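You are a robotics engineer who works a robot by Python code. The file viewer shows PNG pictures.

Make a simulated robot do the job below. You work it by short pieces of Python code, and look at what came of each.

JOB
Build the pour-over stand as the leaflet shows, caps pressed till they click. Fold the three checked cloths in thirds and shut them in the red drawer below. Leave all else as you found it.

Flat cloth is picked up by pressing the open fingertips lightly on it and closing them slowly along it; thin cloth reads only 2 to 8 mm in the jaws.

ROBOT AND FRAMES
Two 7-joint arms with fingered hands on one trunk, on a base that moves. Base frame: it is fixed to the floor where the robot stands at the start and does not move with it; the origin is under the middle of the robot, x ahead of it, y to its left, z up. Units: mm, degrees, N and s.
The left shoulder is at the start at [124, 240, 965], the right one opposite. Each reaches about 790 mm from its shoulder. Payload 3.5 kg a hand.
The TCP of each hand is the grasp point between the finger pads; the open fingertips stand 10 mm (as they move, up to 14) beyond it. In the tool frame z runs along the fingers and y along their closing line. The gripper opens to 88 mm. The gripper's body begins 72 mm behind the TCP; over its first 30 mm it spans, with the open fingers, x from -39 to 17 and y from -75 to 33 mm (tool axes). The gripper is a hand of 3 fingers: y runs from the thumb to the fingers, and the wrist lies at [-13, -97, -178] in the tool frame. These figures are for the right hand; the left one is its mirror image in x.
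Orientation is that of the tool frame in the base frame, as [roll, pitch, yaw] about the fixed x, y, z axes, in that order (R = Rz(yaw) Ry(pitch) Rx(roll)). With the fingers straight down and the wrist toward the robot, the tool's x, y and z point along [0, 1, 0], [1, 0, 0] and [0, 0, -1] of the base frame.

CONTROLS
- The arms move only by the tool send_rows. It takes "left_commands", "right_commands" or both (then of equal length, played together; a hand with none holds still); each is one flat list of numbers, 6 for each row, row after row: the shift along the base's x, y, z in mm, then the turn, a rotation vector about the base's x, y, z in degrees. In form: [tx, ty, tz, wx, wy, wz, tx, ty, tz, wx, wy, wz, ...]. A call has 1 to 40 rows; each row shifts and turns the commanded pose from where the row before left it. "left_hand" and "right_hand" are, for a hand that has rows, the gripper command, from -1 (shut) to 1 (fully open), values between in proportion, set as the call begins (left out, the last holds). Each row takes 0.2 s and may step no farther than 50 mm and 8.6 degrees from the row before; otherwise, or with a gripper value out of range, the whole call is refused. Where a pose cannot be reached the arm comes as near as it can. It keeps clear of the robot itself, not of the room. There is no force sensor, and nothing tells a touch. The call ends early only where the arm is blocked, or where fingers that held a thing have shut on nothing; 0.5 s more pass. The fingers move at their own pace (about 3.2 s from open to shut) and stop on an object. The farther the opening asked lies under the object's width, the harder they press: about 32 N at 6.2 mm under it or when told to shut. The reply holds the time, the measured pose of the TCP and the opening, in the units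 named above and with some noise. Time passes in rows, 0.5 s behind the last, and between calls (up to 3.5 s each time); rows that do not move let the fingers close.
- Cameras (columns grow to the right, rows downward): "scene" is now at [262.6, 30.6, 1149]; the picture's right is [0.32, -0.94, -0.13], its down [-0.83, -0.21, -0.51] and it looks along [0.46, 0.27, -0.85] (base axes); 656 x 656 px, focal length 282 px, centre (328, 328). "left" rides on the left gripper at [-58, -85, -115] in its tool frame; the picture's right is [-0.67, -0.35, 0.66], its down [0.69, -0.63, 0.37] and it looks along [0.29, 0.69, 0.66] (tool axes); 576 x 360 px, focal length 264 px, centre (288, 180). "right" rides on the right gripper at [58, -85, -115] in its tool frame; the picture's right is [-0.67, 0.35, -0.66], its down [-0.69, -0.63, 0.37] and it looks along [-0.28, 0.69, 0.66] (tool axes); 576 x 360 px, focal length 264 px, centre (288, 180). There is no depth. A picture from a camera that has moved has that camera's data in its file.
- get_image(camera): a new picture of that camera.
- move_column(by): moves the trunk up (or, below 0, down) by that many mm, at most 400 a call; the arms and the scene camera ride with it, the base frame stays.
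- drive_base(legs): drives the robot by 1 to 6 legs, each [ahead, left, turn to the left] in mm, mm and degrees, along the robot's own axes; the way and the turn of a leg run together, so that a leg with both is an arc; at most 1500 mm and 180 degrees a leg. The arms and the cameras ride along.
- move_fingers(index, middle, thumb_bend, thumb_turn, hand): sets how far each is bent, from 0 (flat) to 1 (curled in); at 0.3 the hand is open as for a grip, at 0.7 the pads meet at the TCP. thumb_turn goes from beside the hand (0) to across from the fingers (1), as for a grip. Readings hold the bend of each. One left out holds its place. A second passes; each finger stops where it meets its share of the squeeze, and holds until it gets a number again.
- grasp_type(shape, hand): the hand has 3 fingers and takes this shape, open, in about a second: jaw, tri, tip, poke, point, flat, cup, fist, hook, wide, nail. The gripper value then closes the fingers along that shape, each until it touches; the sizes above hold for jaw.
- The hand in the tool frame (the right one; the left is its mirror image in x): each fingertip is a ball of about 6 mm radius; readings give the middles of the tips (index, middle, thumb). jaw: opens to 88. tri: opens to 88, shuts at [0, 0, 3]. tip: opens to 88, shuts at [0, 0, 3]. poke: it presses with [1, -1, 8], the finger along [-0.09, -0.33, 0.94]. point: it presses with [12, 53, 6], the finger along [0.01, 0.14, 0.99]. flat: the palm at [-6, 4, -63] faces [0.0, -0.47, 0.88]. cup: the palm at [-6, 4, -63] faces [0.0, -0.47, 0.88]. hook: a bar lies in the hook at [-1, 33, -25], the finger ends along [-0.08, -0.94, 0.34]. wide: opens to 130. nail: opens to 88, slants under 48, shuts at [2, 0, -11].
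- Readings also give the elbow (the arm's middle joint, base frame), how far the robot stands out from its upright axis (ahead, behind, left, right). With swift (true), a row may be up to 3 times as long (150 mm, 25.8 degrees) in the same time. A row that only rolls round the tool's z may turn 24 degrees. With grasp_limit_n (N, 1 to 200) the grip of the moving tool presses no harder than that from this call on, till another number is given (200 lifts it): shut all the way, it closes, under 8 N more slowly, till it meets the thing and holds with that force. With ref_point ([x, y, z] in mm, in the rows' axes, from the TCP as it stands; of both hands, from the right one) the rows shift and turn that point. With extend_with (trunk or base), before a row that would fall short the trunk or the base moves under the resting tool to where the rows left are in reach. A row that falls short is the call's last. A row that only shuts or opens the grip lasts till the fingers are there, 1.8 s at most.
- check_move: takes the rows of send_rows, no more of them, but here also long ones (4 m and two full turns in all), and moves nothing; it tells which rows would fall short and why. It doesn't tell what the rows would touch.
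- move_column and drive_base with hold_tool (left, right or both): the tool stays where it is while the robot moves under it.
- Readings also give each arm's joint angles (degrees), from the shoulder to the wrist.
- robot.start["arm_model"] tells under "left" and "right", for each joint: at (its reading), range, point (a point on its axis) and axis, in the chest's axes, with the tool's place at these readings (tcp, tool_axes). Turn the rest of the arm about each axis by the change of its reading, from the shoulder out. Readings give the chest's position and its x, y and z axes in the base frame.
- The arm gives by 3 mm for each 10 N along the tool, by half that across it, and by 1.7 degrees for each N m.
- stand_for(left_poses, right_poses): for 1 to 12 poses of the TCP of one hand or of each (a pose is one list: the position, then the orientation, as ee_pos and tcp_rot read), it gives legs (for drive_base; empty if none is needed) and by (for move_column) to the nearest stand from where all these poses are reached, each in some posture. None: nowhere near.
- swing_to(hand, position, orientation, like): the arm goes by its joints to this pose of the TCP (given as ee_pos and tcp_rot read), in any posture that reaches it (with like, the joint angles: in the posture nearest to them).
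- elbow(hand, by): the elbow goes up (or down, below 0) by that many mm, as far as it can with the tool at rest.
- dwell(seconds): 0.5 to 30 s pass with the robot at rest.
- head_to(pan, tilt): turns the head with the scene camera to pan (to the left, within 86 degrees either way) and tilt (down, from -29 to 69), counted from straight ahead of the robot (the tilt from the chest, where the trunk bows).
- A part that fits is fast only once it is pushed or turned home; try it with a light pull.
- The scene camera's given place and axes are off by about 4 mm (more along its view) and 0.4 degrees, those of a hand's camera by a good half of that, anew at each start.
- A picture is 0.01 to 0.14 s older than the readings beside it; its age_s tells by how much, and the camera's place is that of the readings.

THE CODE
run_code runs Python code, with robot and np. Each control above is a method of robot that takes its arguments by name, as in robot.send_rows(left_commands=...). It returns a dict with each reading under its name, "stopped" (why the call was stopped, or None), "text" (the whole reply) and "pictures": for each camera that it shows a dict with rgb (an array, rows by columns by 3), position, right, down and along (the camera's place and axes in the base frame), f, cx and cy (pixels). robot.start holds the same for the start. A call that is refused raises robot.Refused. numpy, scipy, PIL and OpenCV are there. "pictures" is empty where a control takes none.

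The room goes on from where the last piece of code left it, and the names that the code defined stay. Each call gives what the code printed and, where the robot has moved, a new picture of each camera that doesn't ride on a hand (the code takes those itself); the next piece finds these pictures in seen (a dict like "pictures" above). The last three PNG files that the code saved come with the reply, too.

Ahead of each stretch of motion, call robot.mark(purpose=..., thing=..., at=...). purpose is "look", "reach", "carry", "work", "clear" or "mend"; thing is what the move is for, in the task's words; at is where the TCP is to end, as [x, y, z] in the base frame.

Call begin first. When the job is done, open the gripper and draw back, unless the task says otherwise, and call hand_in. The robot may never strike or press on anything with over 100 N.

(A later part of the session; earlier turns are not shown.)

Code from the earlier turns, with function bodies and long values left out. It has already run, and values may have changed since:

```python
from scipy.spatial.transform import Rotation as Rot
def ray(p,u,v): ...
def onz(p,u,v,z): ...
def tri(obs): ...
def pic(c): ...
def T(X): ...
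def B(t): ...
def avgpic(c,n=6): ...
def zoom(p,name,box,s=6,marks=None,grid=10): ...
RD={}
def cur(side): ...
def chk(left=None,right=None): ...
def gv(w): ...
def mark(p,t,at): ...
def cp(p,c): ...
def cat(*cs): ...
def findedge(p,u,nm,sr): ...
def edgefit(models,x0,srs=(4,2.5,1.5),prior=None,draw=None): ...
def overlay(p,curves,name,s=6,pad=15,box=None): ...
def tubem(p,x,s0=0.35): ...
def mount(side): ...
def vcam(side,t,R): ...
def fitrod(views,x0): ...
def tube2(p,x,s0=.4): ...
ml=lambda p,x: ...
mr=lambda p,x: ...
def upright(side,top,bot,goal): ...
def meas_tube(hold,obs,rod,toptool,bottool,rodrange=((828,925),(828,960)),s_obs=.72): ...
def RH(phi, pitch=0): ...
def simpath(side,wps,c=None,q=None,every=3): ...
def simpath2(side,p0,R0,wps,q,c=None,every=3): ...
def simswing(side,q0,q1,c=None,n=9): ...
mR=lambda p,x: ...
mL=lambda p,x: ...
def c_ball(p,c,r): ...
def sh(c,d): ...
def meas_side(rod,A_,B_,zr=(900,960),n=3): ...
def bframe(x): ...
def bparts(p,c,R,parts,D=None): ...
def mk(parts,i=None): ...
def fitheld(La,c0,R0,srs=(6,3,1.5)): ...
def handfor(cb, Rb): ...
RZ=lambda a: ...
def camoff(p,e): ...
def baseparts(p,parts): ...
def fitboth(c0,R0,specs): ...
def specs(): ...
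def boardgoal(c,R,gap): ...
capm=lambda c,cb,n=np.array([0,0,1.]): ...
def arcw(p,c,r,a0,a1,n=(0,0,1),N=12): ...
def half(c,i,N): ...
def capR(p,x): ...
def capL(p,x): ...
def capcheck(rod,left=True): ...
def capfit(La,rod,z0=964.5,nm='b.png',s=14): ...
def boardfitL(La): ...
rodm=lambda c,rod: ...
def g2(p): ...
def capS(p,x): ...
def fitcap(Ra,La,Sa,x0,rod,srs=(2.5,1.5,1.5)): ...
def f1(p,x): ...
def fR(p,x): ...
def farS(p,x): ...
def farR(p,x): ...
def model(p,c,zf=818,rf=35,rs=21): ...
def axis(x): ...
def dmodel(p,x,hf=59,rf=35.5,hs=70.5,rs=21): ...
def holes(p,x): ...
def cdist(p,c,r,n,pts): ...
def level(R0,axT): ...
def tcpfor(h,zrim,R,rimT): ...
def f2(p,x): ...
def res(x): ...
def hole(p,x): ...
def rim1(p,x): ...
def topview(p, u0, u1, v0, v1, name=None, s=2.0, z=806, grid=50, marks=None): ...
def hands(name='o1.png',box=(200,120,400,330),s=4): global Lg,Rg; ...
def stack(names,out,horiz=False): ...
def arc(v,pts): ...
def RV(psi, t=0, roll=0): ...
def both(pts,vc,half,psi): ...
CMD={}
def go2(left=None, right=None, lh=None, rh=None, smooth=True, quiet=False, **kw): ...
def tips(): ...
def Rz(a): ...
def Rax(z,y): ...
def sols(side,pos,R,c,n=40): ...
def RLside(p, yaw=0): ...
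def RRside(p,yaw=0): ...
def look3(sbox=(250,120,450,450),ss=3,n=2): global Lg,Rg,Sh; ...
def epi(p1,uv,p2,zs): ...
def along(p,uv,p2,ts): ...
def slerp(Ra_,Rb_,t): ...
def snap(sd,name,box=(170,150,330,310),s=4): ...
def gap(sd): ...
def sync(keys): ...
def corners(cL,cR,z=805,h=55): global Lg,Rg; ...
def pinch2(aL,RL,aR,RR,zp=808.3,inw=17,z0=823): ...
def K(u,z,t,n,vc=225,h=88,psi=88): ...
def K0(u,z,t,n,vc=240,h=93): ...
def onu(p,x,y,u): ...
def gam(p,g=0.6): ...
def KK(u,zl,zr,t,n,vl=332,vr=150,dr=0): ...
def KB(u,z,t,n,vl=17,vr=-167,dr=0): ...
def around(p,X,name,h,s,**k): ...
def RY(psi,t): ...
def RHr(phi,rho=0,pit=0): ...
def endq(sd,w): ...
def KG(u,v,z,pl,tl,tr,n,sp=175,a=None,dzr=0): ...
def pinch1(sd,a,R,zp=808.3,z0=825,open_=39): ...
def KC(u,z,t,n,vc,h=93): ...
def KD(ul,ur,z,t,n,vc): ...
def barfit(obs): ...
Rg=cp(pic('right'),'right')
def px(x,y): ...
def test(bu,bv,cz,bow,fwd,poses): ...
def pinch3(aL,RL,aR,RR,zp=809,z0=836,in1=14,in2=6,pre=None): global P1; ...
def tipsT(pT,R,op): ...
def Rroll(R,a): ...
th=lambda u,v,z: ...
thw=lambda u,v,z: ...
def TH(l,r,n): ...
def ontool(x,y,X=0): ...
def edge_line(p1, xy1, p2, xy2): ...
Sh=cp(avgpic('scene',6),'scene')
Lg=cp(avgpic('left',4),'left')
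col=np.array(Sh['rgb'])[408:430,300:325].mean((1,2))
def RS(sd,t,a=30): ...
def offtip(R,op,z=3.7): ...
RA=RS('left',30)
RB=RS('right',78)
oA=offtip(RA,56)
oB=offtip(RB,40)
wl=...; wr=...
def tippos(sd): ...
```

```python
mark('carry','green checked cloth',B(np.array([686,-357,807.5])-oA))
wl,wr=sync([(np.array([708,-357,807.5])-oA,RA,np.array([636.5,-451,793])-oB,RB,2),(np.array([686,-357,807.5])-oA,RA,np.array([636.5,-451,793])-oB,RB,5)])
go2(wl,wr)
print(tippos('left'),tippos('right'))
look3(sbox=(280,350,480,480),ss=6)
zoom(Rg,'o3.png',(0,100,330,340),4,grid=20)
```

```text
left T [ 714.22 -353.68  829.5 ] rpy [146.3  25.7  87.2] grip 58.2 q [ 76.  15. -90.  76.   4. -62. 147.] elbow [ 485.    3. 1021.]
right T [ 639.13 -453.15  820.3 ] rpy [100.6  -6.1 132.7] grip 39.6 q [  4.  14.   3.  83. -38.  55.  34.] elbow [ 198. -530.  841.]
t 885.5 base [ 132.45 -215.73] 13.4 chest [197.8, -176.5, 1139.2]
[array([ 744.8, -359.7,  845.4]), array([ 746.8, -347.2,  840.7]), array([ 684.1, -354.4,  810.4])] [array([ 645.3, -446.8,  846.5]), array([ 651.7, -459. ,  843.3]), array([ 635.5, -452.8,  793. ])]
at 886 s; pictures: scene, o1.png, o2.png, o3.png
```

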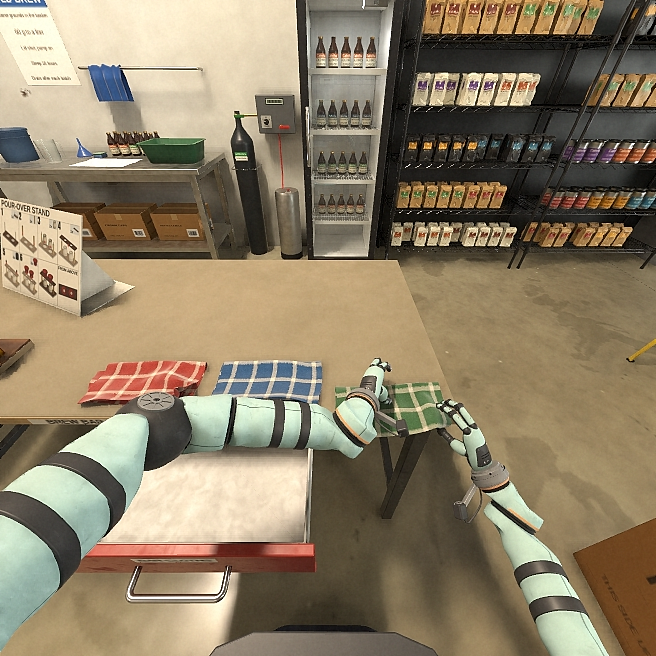

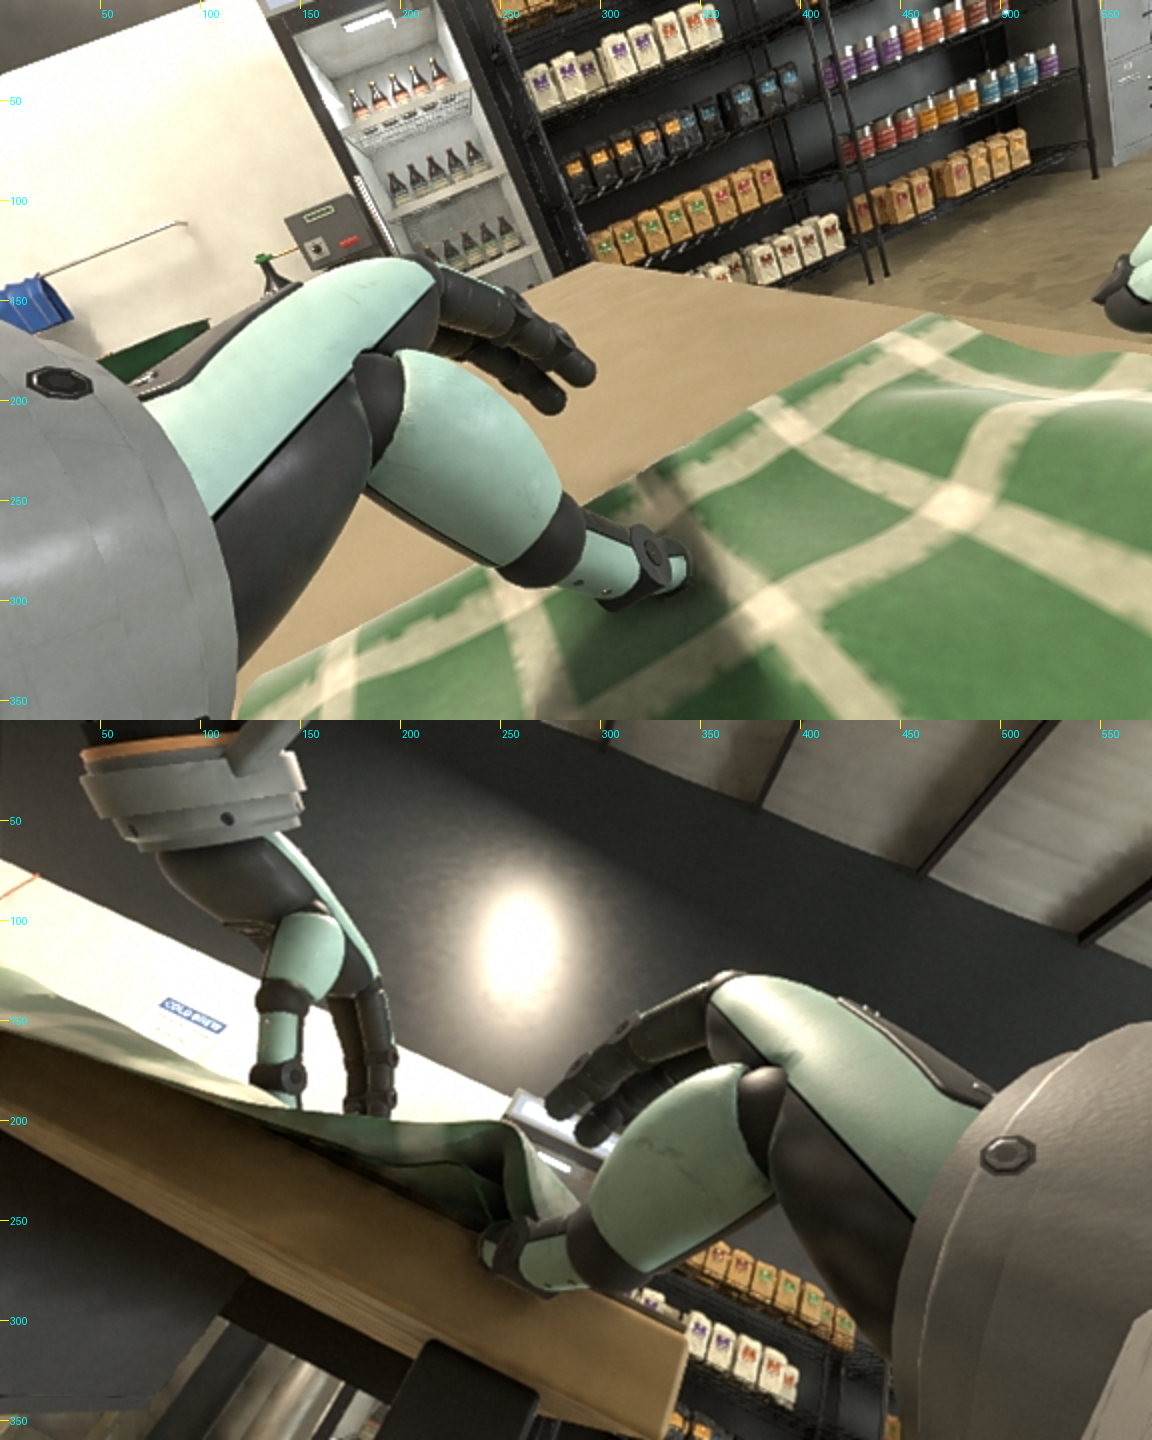

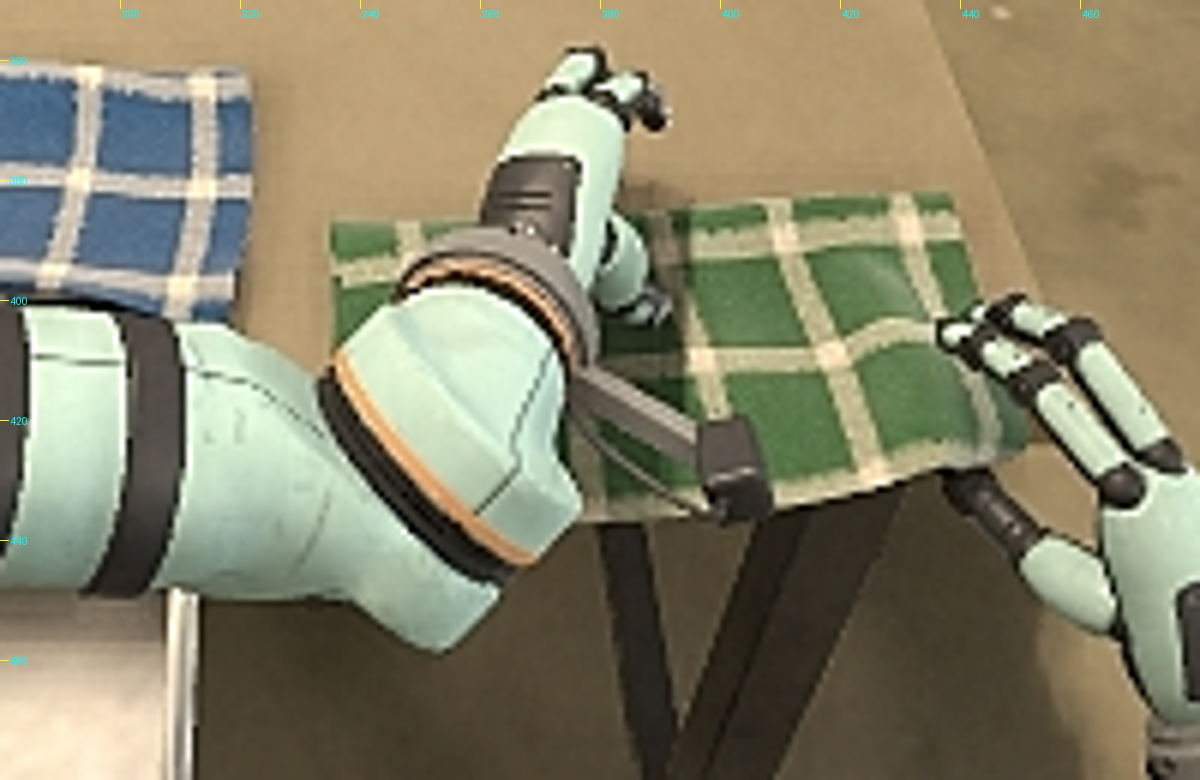

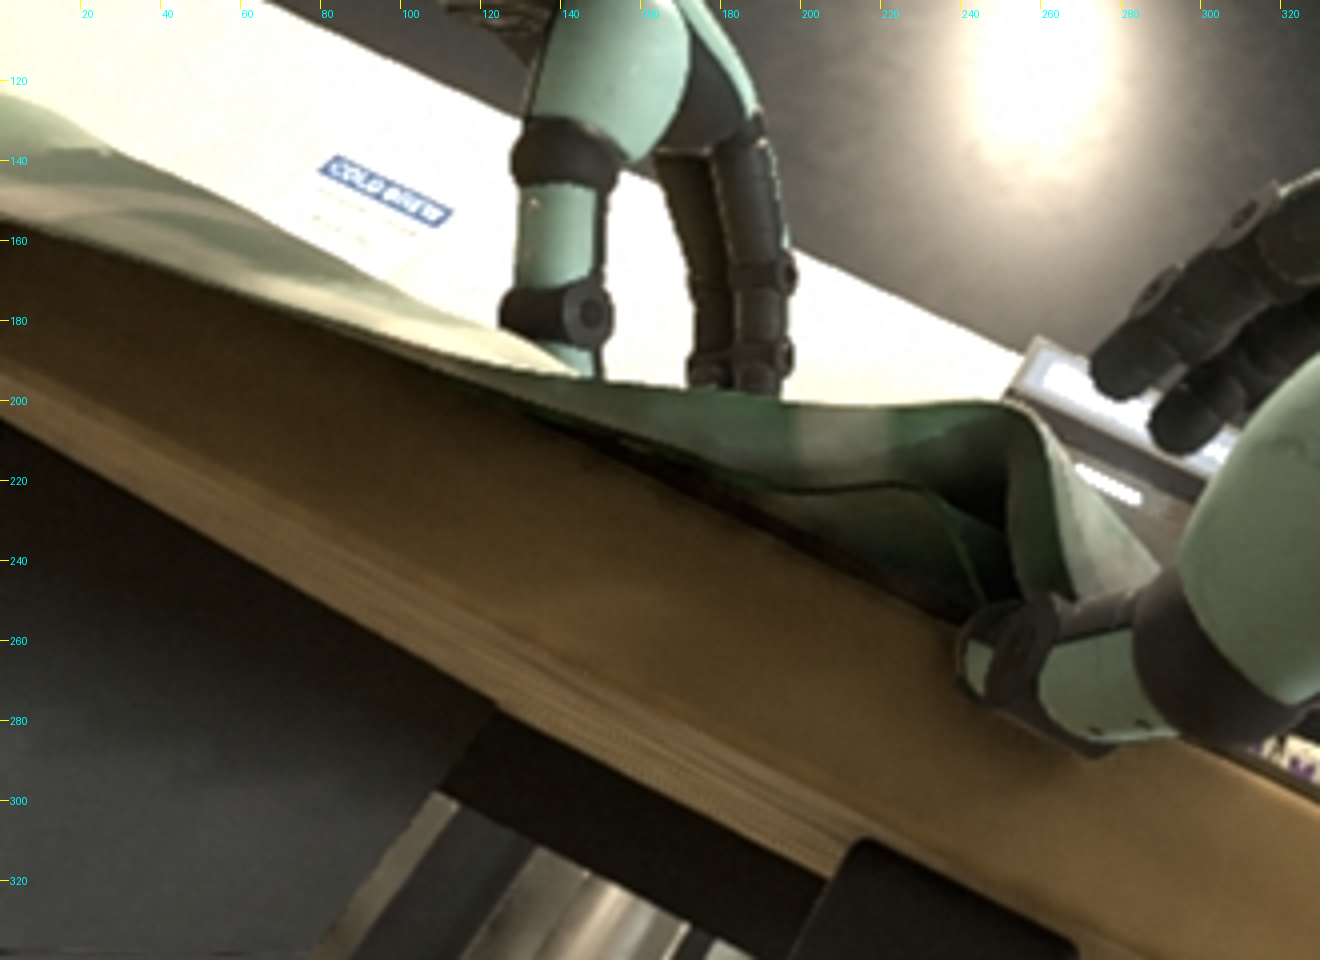

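```python
for nm,xy in dict(farL=(335.2,387.2),farR=(438.3,382.2)).items(): print(nm,T(onz(Sh,*xy,812)))
topview(Sh,580,800,-520,-180,'o1.png',s=4,z=808,grid=20)
```

```text
farL [ 717.47 -232.52  812.  ]
farR [ 734.02 -479.17  812.  ]
at 886 s; pictures: o1.png
```

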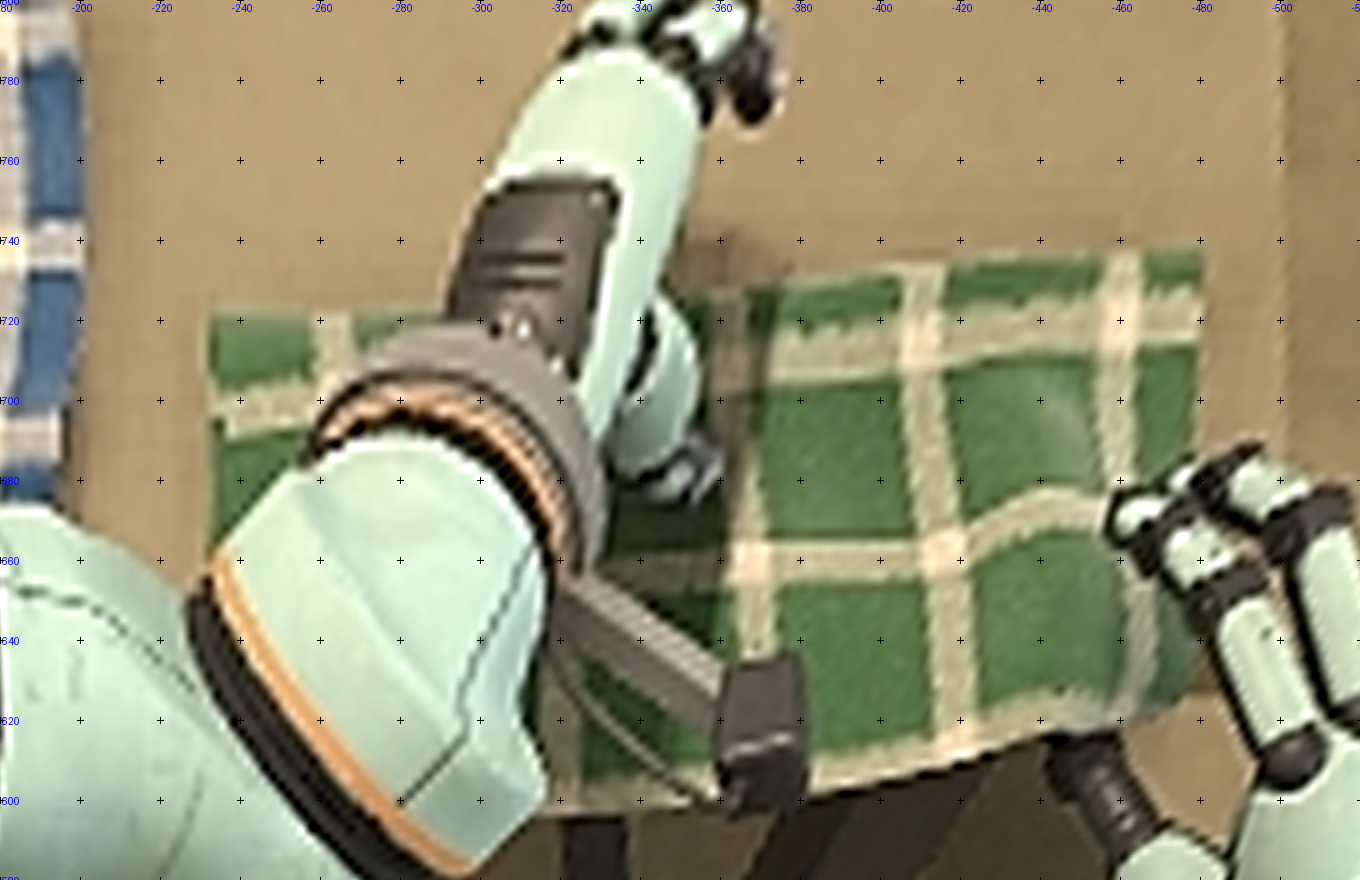

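```python
mark('mend','green checked cloth',B(np.array([698,-262,807.5])-oA))
pB=np.array([634,-451,781])-oB
wl,wr=sync([(np.array([686,-355,832])-oA,RA,pB,RB,2),(np.array([685,-263,832])-oA,RA,pB,RB,4),(np.array([685,-262,807.7])-oA,RA,pB,RB,3),(np.array([698,-262,807.7])-oA,RA,pB,RB,3)])
go2(wl,wr)
look3(sbox=(280,350,480,480),ss=6)
zoom(Rg,'o3.png',(0,80,330,320),4,grid=20)
```

```text
left T [ 724.94 -259.56  828.8 ] rpy [146.5  25.9  87.2] grip 54.3 q [ 73.  31. -90.  88.  -2. -58. 148.] elbow [ 482.   88. 1031.]
right T [ 636.06 -452.64  808.1 ] rpy [100.6  -6.1 132.6] grip 39.6 q [  4.  14.   3.  80. -38.  58.  32.] elbow [ 200. -528.  840.]
t 889.3 base [ 132.45 -215.73] 13.4 chest [197.4, -176.3, 1138.9]
at 889 s; pictures: scene, o1.png, o2.png, o3.png
```

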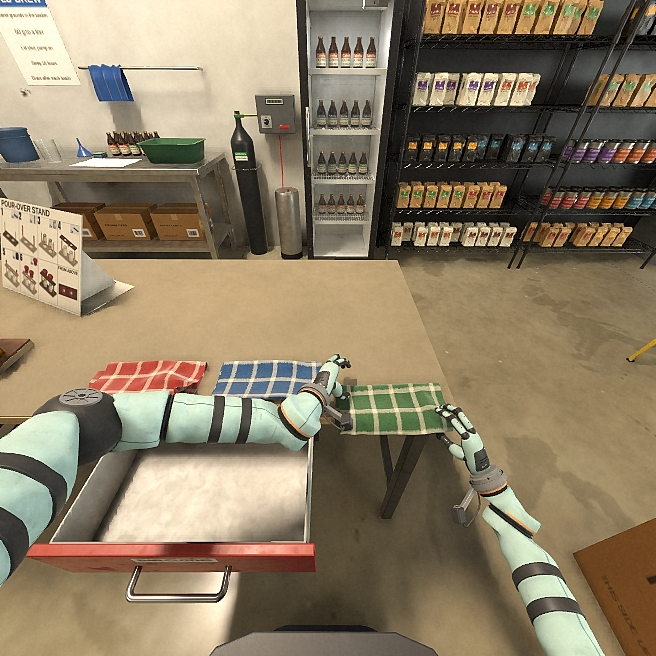

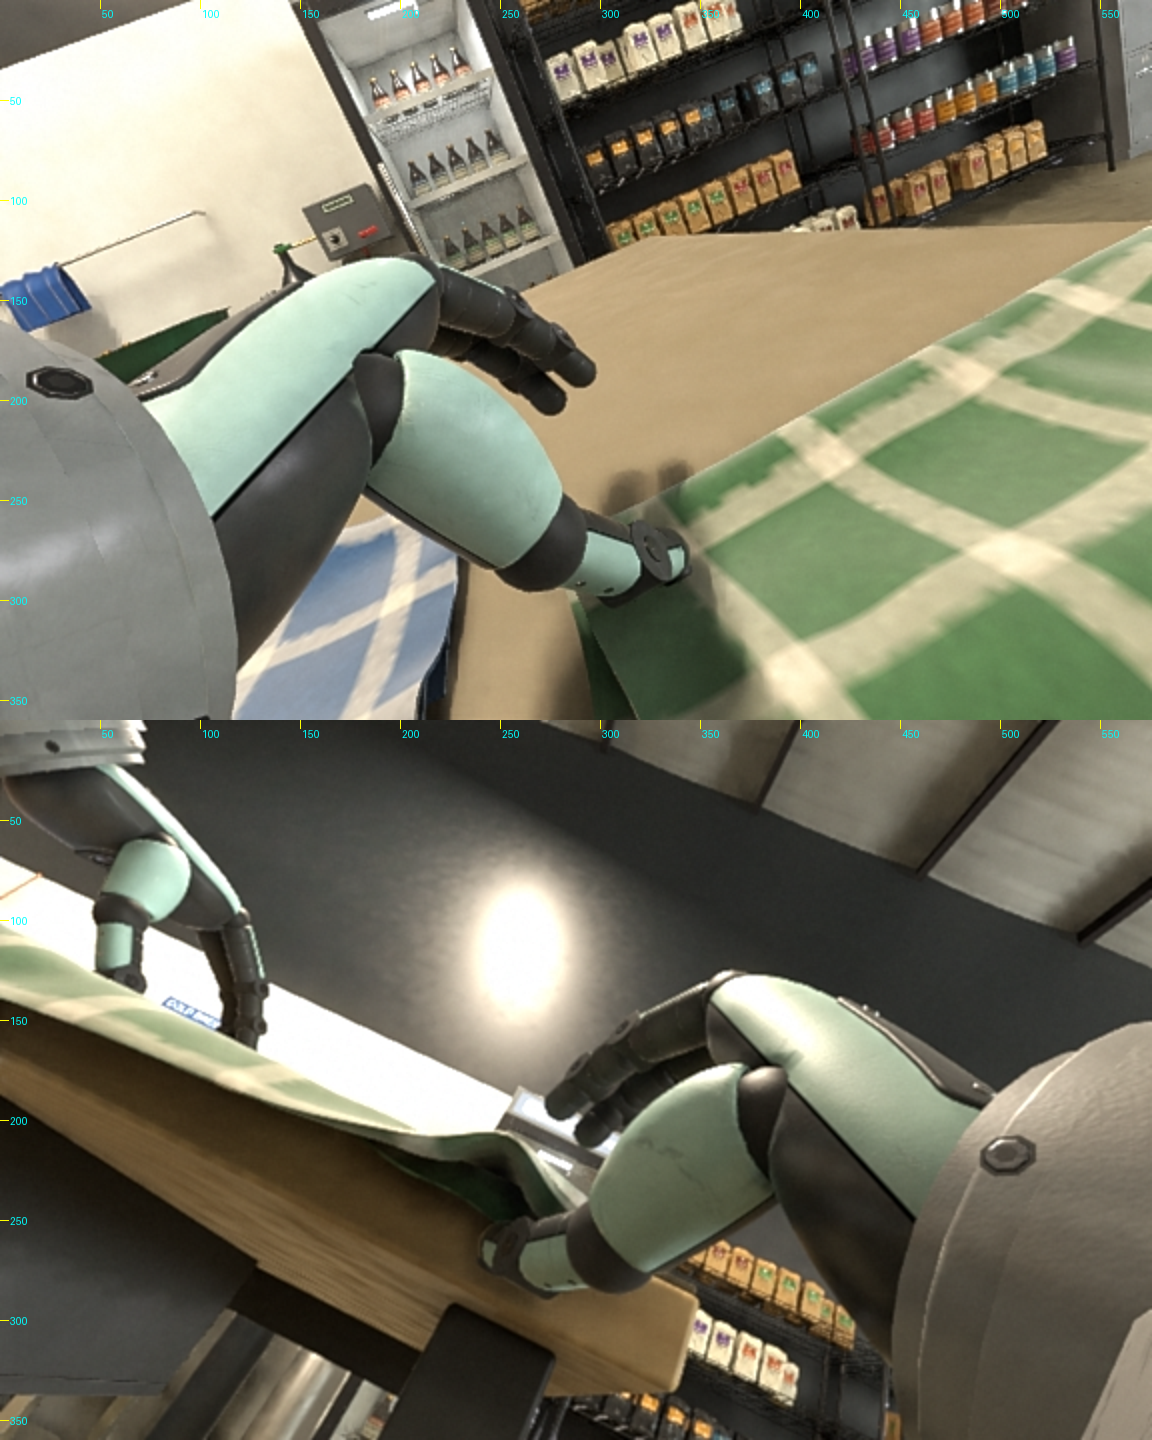

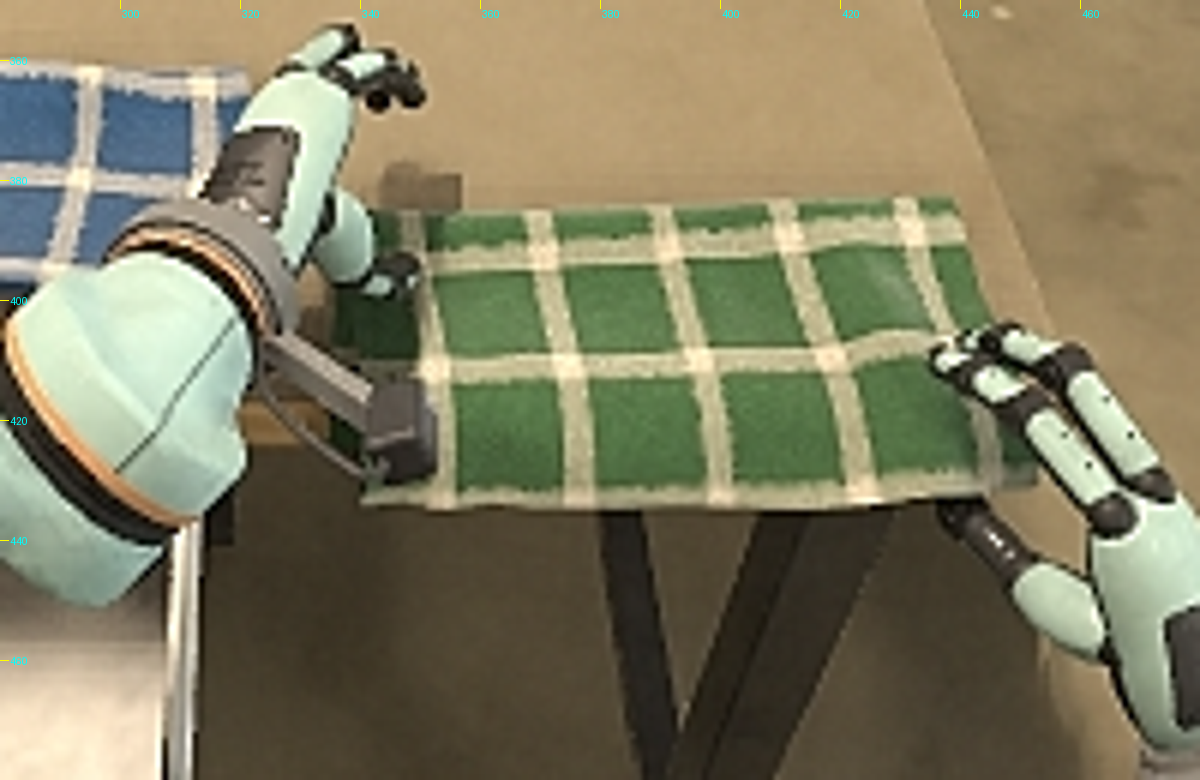

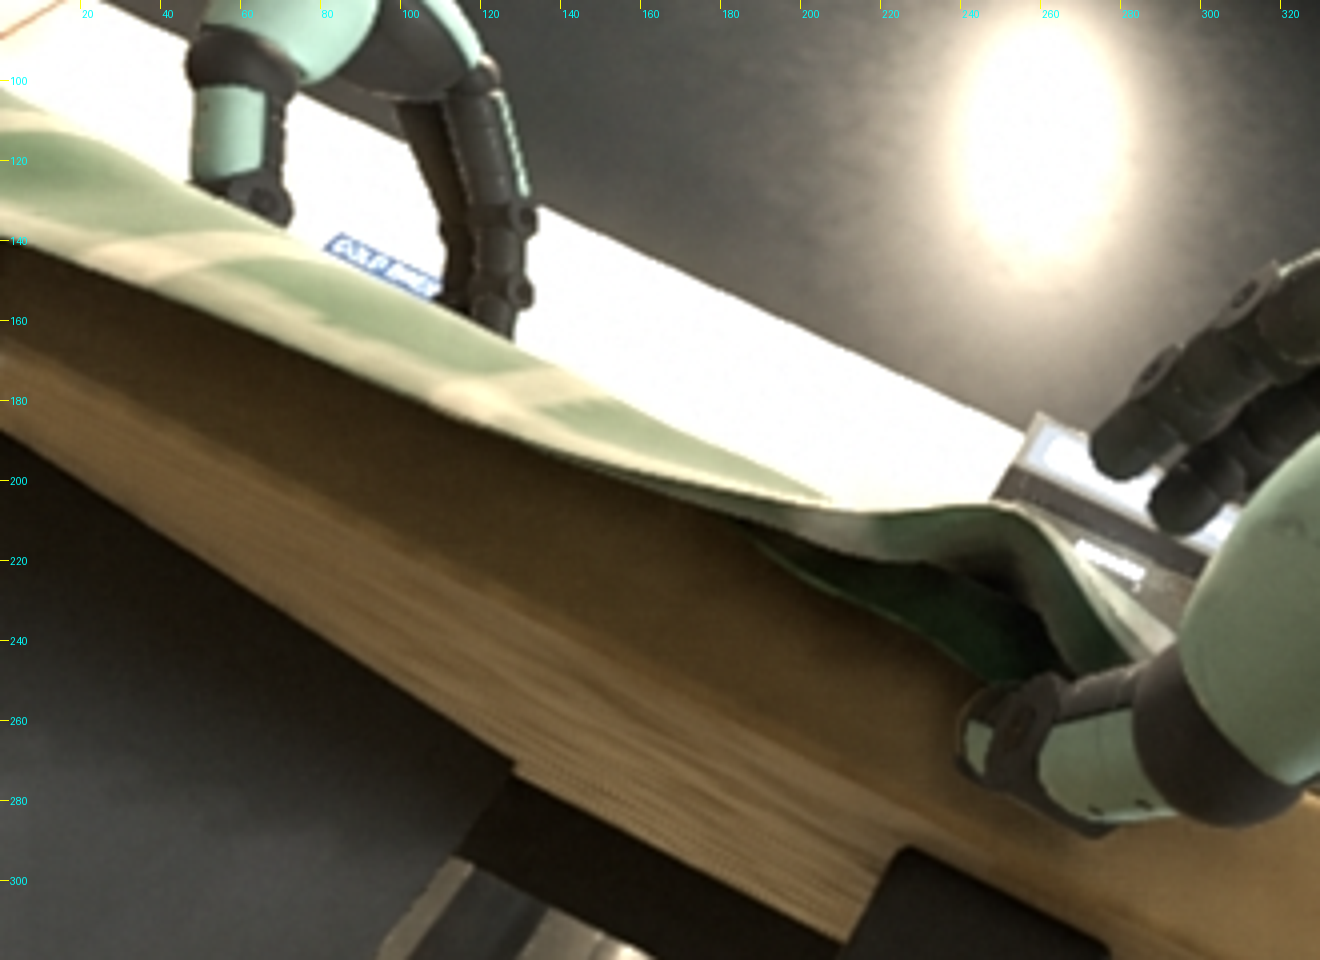

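```python
RA2=RS('left',56);oA2=offtip(RA2,52);print(oA2)
mark('reach','green checked cloth',B(np.array([634,-262,768])-oA2))
pB2=np.array([638,-452.6,808.0])
wl,wr=sync([(np.array([698,-262,835])-oA,RA,pB2,RB,2),([612,-262,856],RS('left',44),pB2,RB,4),(np.array([580,-262,785])-oA2,RA2,pB2,RB,4),(np.array([600,-262,768])-oA2,RA2,pB2,RB,2),(np.array([630,-262,768])-oA2,RA2,pB2,RB,3)])
t=chk(wl,wr)
if 'every row' in t:
    go2(wl,wr,lh=gv(52),rh=-1,grasp_limit_n=9);tips()
    print(tippos('left'),tippos('right'))
    look3(sbox=(280,350,480,480),ss=6)
    zoom(Lg,'a.png',(260,130,460,340),4,grid=20);zoom(Rg,'b.png',(130,130,330,340),4,grid=20);stack(['a.png','b.png'],'o3.png',True)
```

```text
[-15.24  -1.85 -28.32]
15 every row is in reach
left fingertips at the last pose, as now bent (base frame): [[709.0, -109.0, 823.0], [711.0, -96.0, 819.0], [671.0, -113.0, 766.0]]
right fingertips at the last pose, as now bent (base frame): [[729.0, -289.0, 833.0], [738.0, -300.0, 832.0], [721.0, -296.0, 781.0]]
STOPPED: stopped in row 13 (left hand): the arm was blocked; the commanded pose is now the measured one
clock: 893.2
left_ee_pos: [643.8, -117.1, 825.2]
left_tcp_rot: [120.6, 16.4, 77.9]
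left_grip_width: 51.5
left_shape: jaw
left_bend: [0.46, 0.46, 0.48, 1.0]
left_fingertips: [[-5.1, 31.9, 4.3], [8.3, 32.2, 2.5], [0.4, -32.5, 1.7]]
left_joint angles: [54.2, 28.2, -93.0, 100.6, -32.6, -88.6, 154.6]
left_elbow: [388.0, 196.0, 945.0]
right_ee_pos: [724.0, -296.3, 809.6]
right_tcp_rot: [100.5, -6.0, 132.7]
right_grip_width: 0.0
right_shape: jaw
right_bend: [0.71, 0.7, 0.7, 1.0]
right_fingertips: [[7.9, -0.4, 3.5], [-8.8, 3.4, 5.5], [0.5, -9.5, 3.2]]
right_joint angles: [4.7, 13.7, 2.9, 79.9, -37.9, 57.8, 31.6]
right_elbow: [316.0, -469.0, 841.0]
left joints allow a turn about the tool's z of: [160.0, -90.0]
right joints allow a turn about the tool's z of: [90.0, -190.0]
trunk travel left (down, up): [-217.0, 238.0]
robot x, y, heading: [177.9, -180.2, 13.4]
stands out: [520.0, 260.0, 380.0, 390.0]
chest position: [197.1, -176.2, 1139.5]
chest axes: [[0.9622, 0.2264, -0.1516], [-0.229, 0.9734, 0.0004], [0.1477, 0.0343, 0.9884]]
head pan, tilt: [0.0, 32.0]
stopped in row 13 (left hand): the arm was blocked; the commanded pose is now the measured one
left T [ 600.5  -259.97  825.2 ] rpy [120.6  16.4  77.9] grip 51.5 q [ 54.  28. -93. 101. -33. -89. 155.] elbow [422. 103. 945.]
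right T [ 638.   -452.68  809.6 ] rpy [100.5  -6.  132.7] grip 0.0 q [  5.  14.   3.  80. -38.  58.  32.] elbow [ 201. -528.  841.]
t 893.2 base [ 132.43 -215.83] 13.4 chest [197.1, -176.2, 1139.5]
left gap 64.6 [[-5.1, 31.9, 4.3], [8.3, 32.2, 2.5], [0.4, -32.5, 1.7]]
right gap 11.0 [[7.9, -0.4, 3.5], [-8.8, 3.4, 5.5], [0.5, -9.5, 3.2]]
[array([ 619.5, -266.4,  850.9]), array([ 623.9, -253.9,  848.2]), array([ 583.6, -260.6,  797.4])] [array([ 637. , -444.1,  809.4]), array([ 647.7, -457.5,  811. ]), array([ 638.5, -450.7,  799.8])]
at 893 s; pictures: scene, o1.png, o2.png, o3.png
```

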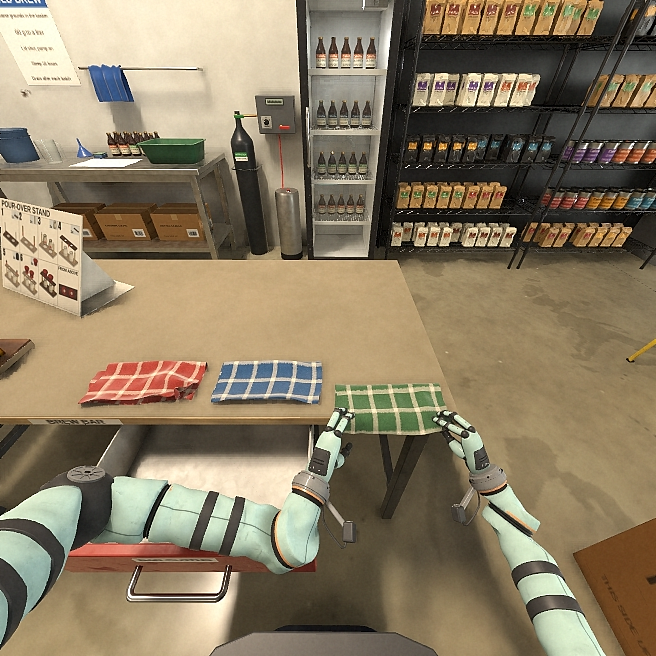

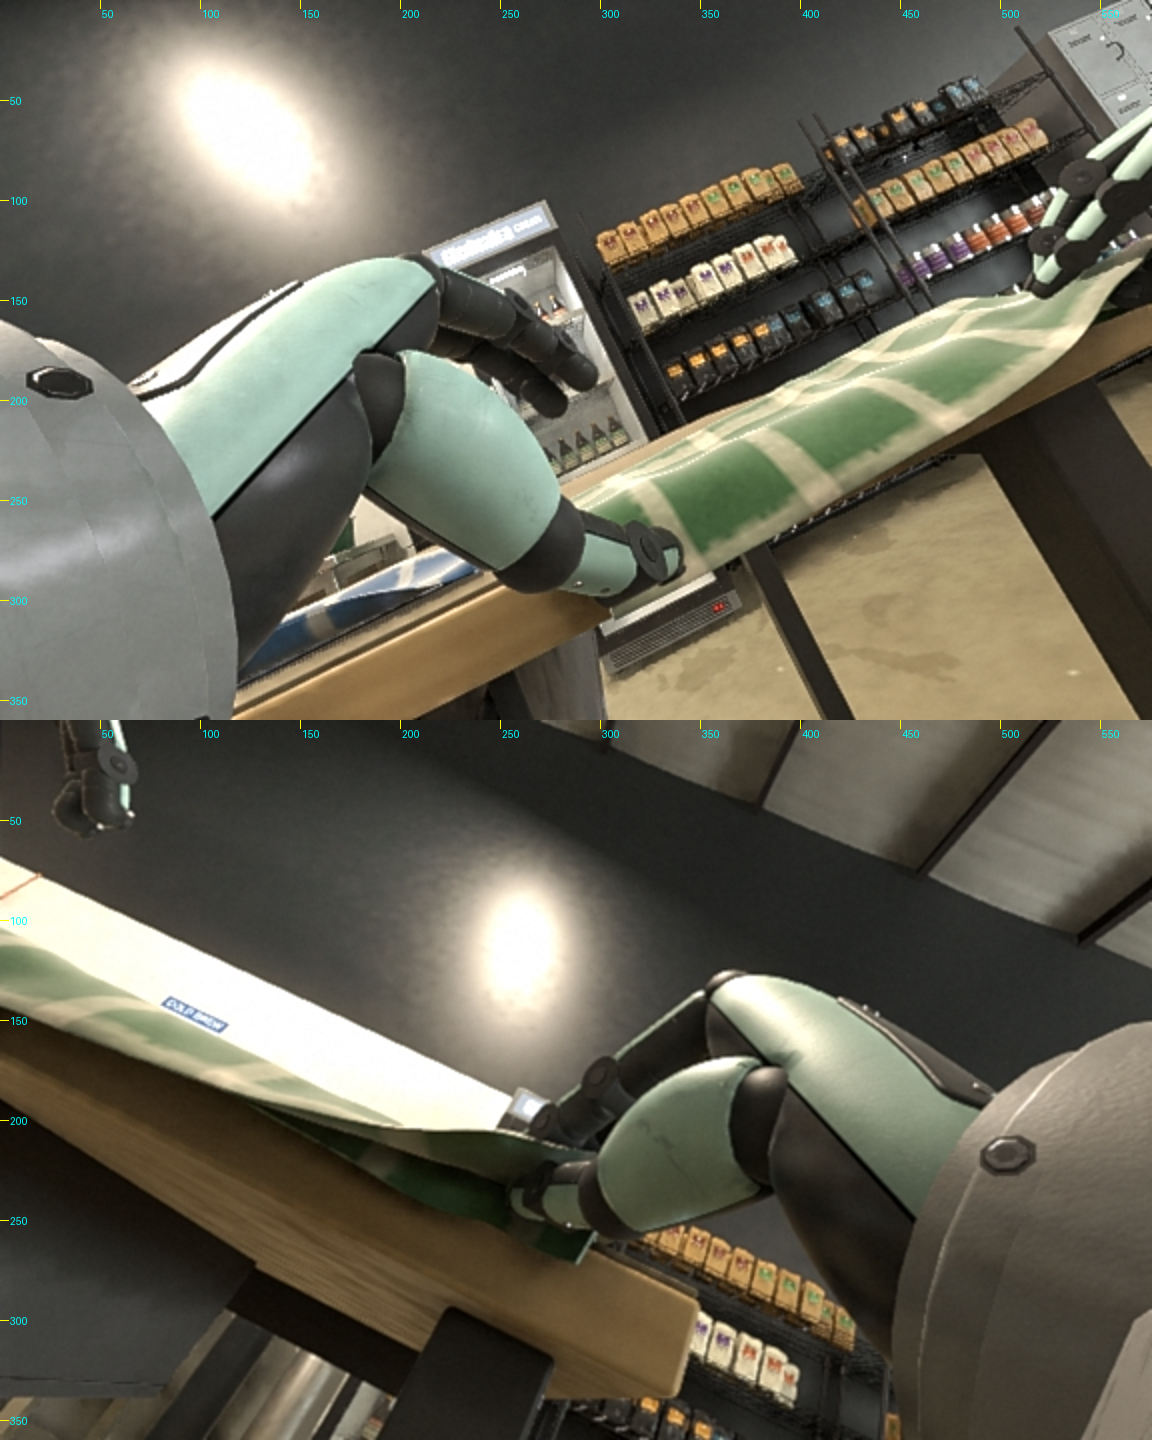

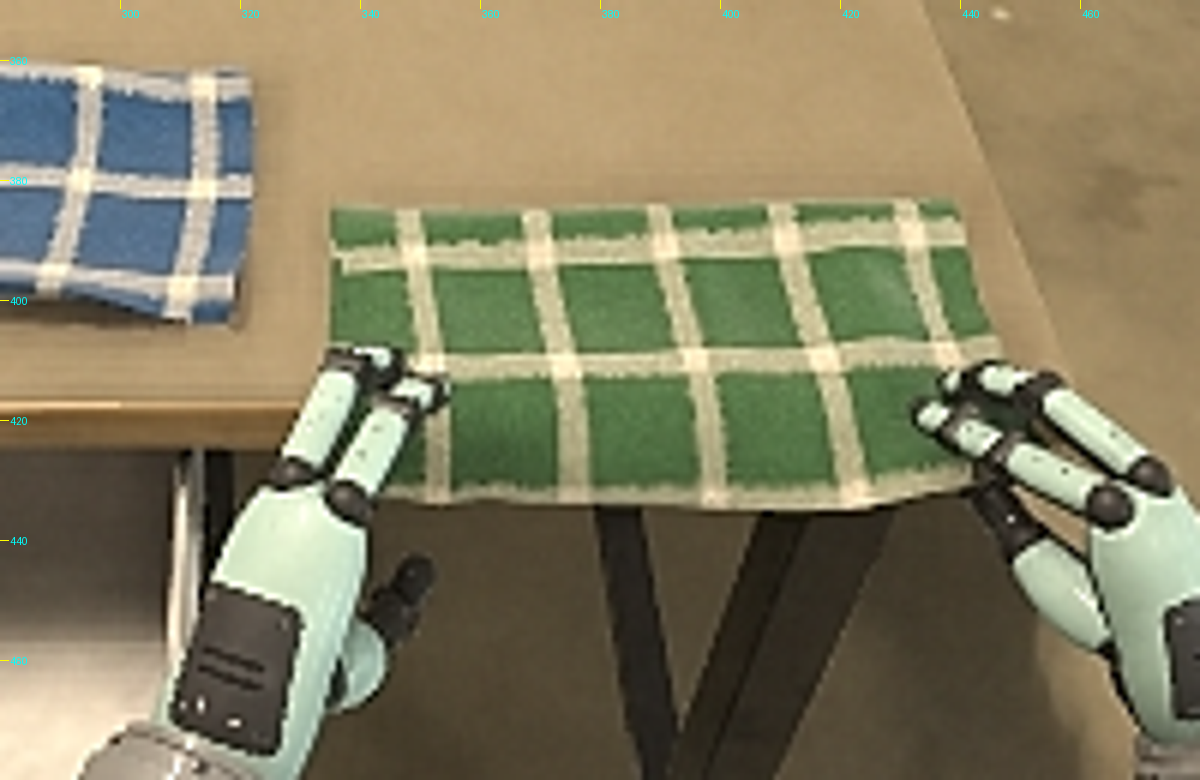

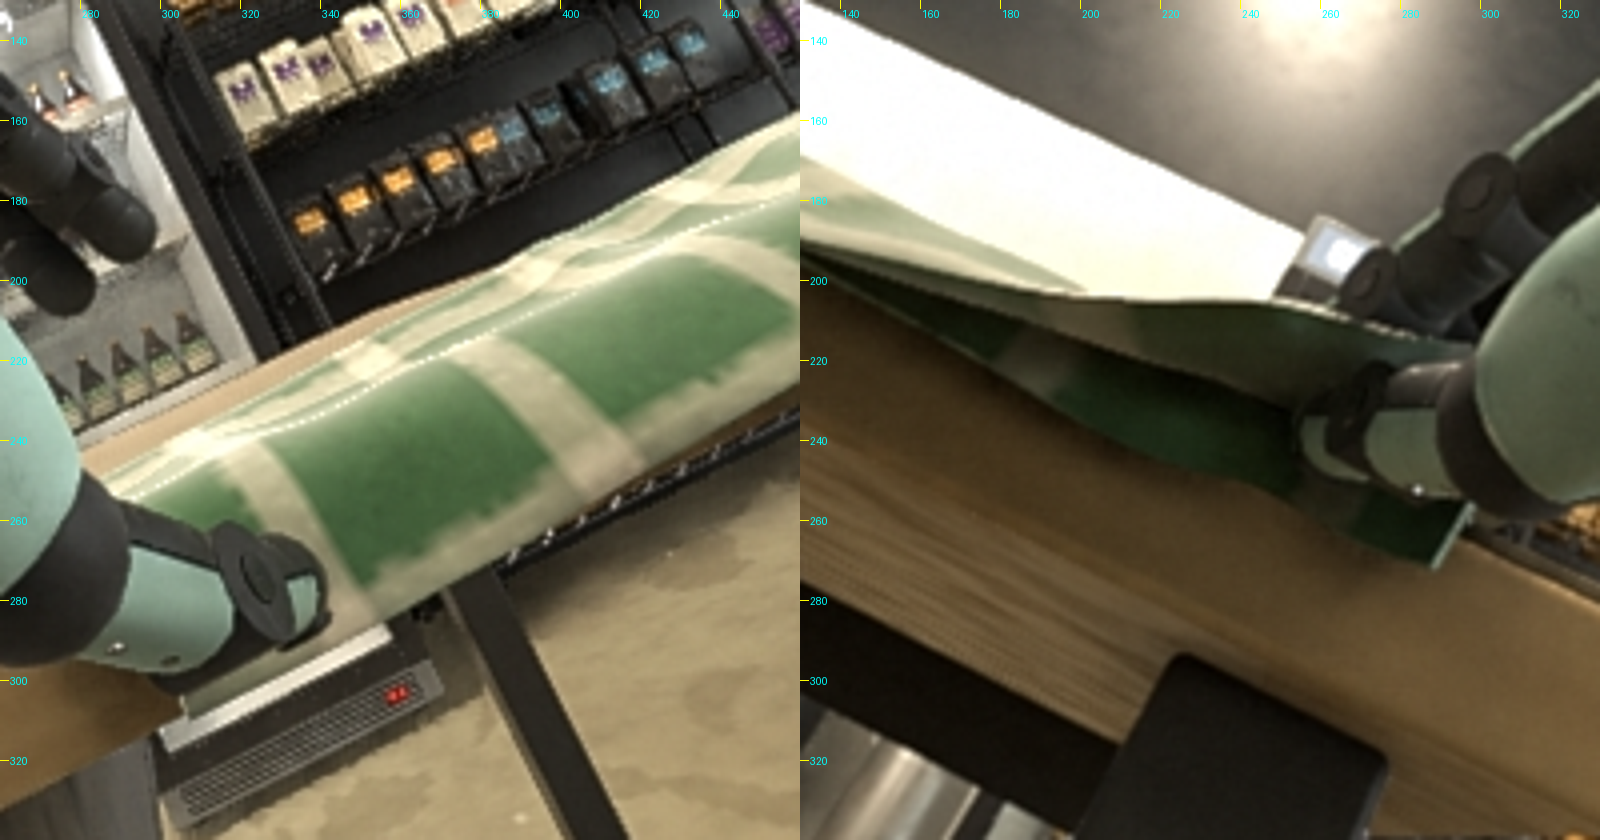

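```python
X,e=tri([(Sh,353.3,433.8),(Lg,350.5,288)]);print('crease at stripe1',T(X),e)
X,e=tri([(Sh,375.6,433.8),(Lg,414,253)]);print('crease at stripe2',T(X),e)
zoom(Sh,'o1.png',(20,480,340,620),4,grid=20)
print(T(onz(Sh,315.5,571,765)),T(onz(Sh,175,601,697.5)))
def lowpts(sd,pT,R):
    sx=1 if sd=='right' else -1
    for nm,pt in dict(wrist=[-13*sx,-97,-178],cam=[62*sx,-100,-118],collar=[-11*sx,-75,-80]).items(): print(sd,nm,(np.array(pT)+T(R@np.array(pt,float))).round(0))
lowpts('left',T(cur('left')[0]),cur('left')[1])
lowpts('left',[640,-262,796],RV(0,48))
```

```text
crease at stripe1 [ 618.82 -271.27  779.35] [[0.2, 0.0], [-0.7, 0.4]]
crease at stripe2 [ 618.46 -318.19  781.02] [[-0.2, -0.1], [0.8, -0.3]]
[ 393.49 -197.64  765.  ] [364.38  36.7  697.5 ]
left wrist [ 423. -161.  828.]
left cam [ 434. -256.  818.]
left collar [ 505. -211.  799.]
left wrist [ 443. -249.  843.]
left cam [ 485. -324.  801.]
left collar [ 530. -251.  794.]
at 893 s; pictures: o1.png
```

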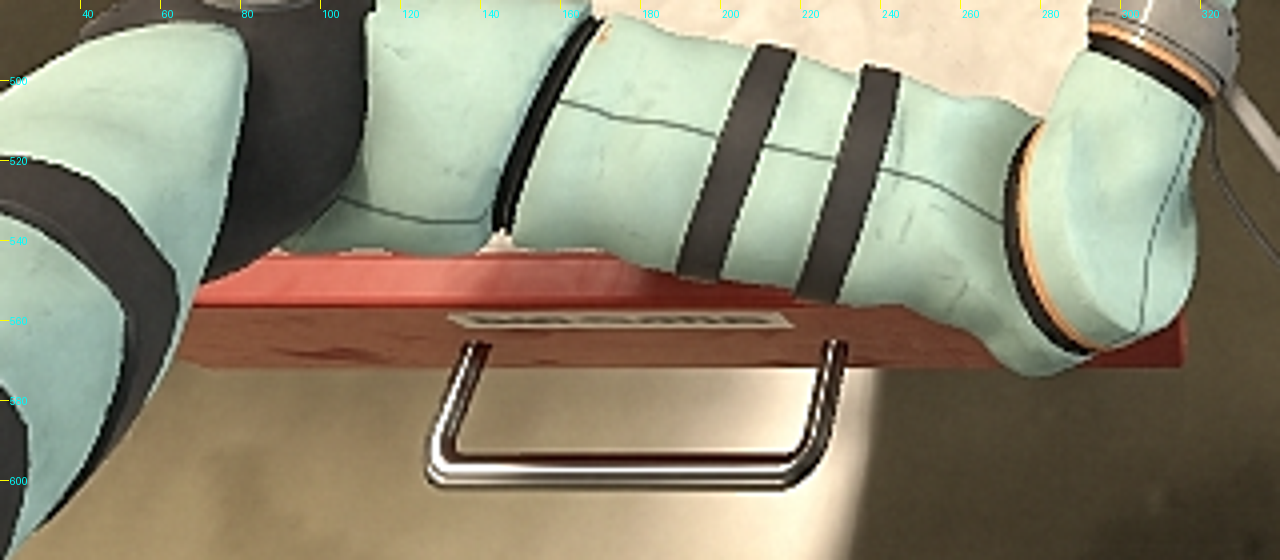

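```python
CMD.clear()
R50=RV(0,50)
mark('reach','green checked cloth',B([626,-269,810]))
w=[(B([600,-264,832]),slerp(cur('left')[1],R50,.5),12),(B([608,-269,812]),R50,10),(B([620,-269,793]),R50,10),(B([650,-269,794.5]),R50,10)]
t=chk(w)
if 'every row' in t:
    r=go2(w,lh=gv(62),grasp_limit_n=9,quiet=True);print(tippos('left'))
    La=cp(pic('left'),'left');zoom(La,'a.png',(260,130,460,340),4,grid=20)
    if not r['stopped']:
        go2([(B([641,-269,803]),R50,3.2),(B([626,-269,810]),R50,2.4),('wait',1)],lh=-1,smooth=False);tips()
        look3(sbox=(280,350,480,480),ss=6)
        zoom(Lg,'b.png',(260,130,460,340),4,grid=20);stack(['a.png','b.png'],'o3.png',True)
```

```text
12 every row is in reach
left fingertips at the last pose, as now bent (base frame): [[719.0, -115.0, 816.0], [715.0, -101.0, 817.0], [676.0, -120.0, 768.0]]
[array([ 677.9, -274.3,  820.1]), array([ 676.3, -260.5,  821.7]), array([ 627.8, -269. ,  765.4])]
left T [ 625.89 -269.57  809.8 ] rpy [130.1   0.1 103.1] grip 0.0 q [  49.   11.  -80.   90.  -14. -106.  130.] elbow [398.  24. 906.]
right T [ 637.86 -452.86  809.5 ] rpy [100.5  -6.  132.7] grip 0.0 q [  5.  14.   3.  80. -38.  58.  32.] elbow [ 201. -528.  841.]
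t 900.0 base [ 132.45 -215.73] 13.4 chest [197.2, -176.6, 1139.4]
left gap 12.6 [[-4.9, 2.2, 3.6], [8.1, 1.3, 4.3], [0.6, -10.9, 2.9]]
right gap 11.0 [[7.9, -0.4, 3.5], [-8.8, 3.4, 5.5], [0.5, -9.5, 3.2]]
Traceback (most recent call last):
  File "code270", line 12, in <module>
    zoom(Lg,'b.png',(260,130,460,340),4,grid=20);stack(['a.png','b.png'],'o3.png',True)
                                                 ~~~~~^^^^^^^^^^^^^^^^^^^^^^^^^^^^^^^^^
  File "code117", line 3, in stack
    I=[Image.open(n).copy() for n in names]
       ~~~~~~~~~~^^^
FileNotFoundError: [Errno 2] No such file or directory: 'a.png'
at 900 s; pictures: scene, o1.png, o2.png, b.png
```

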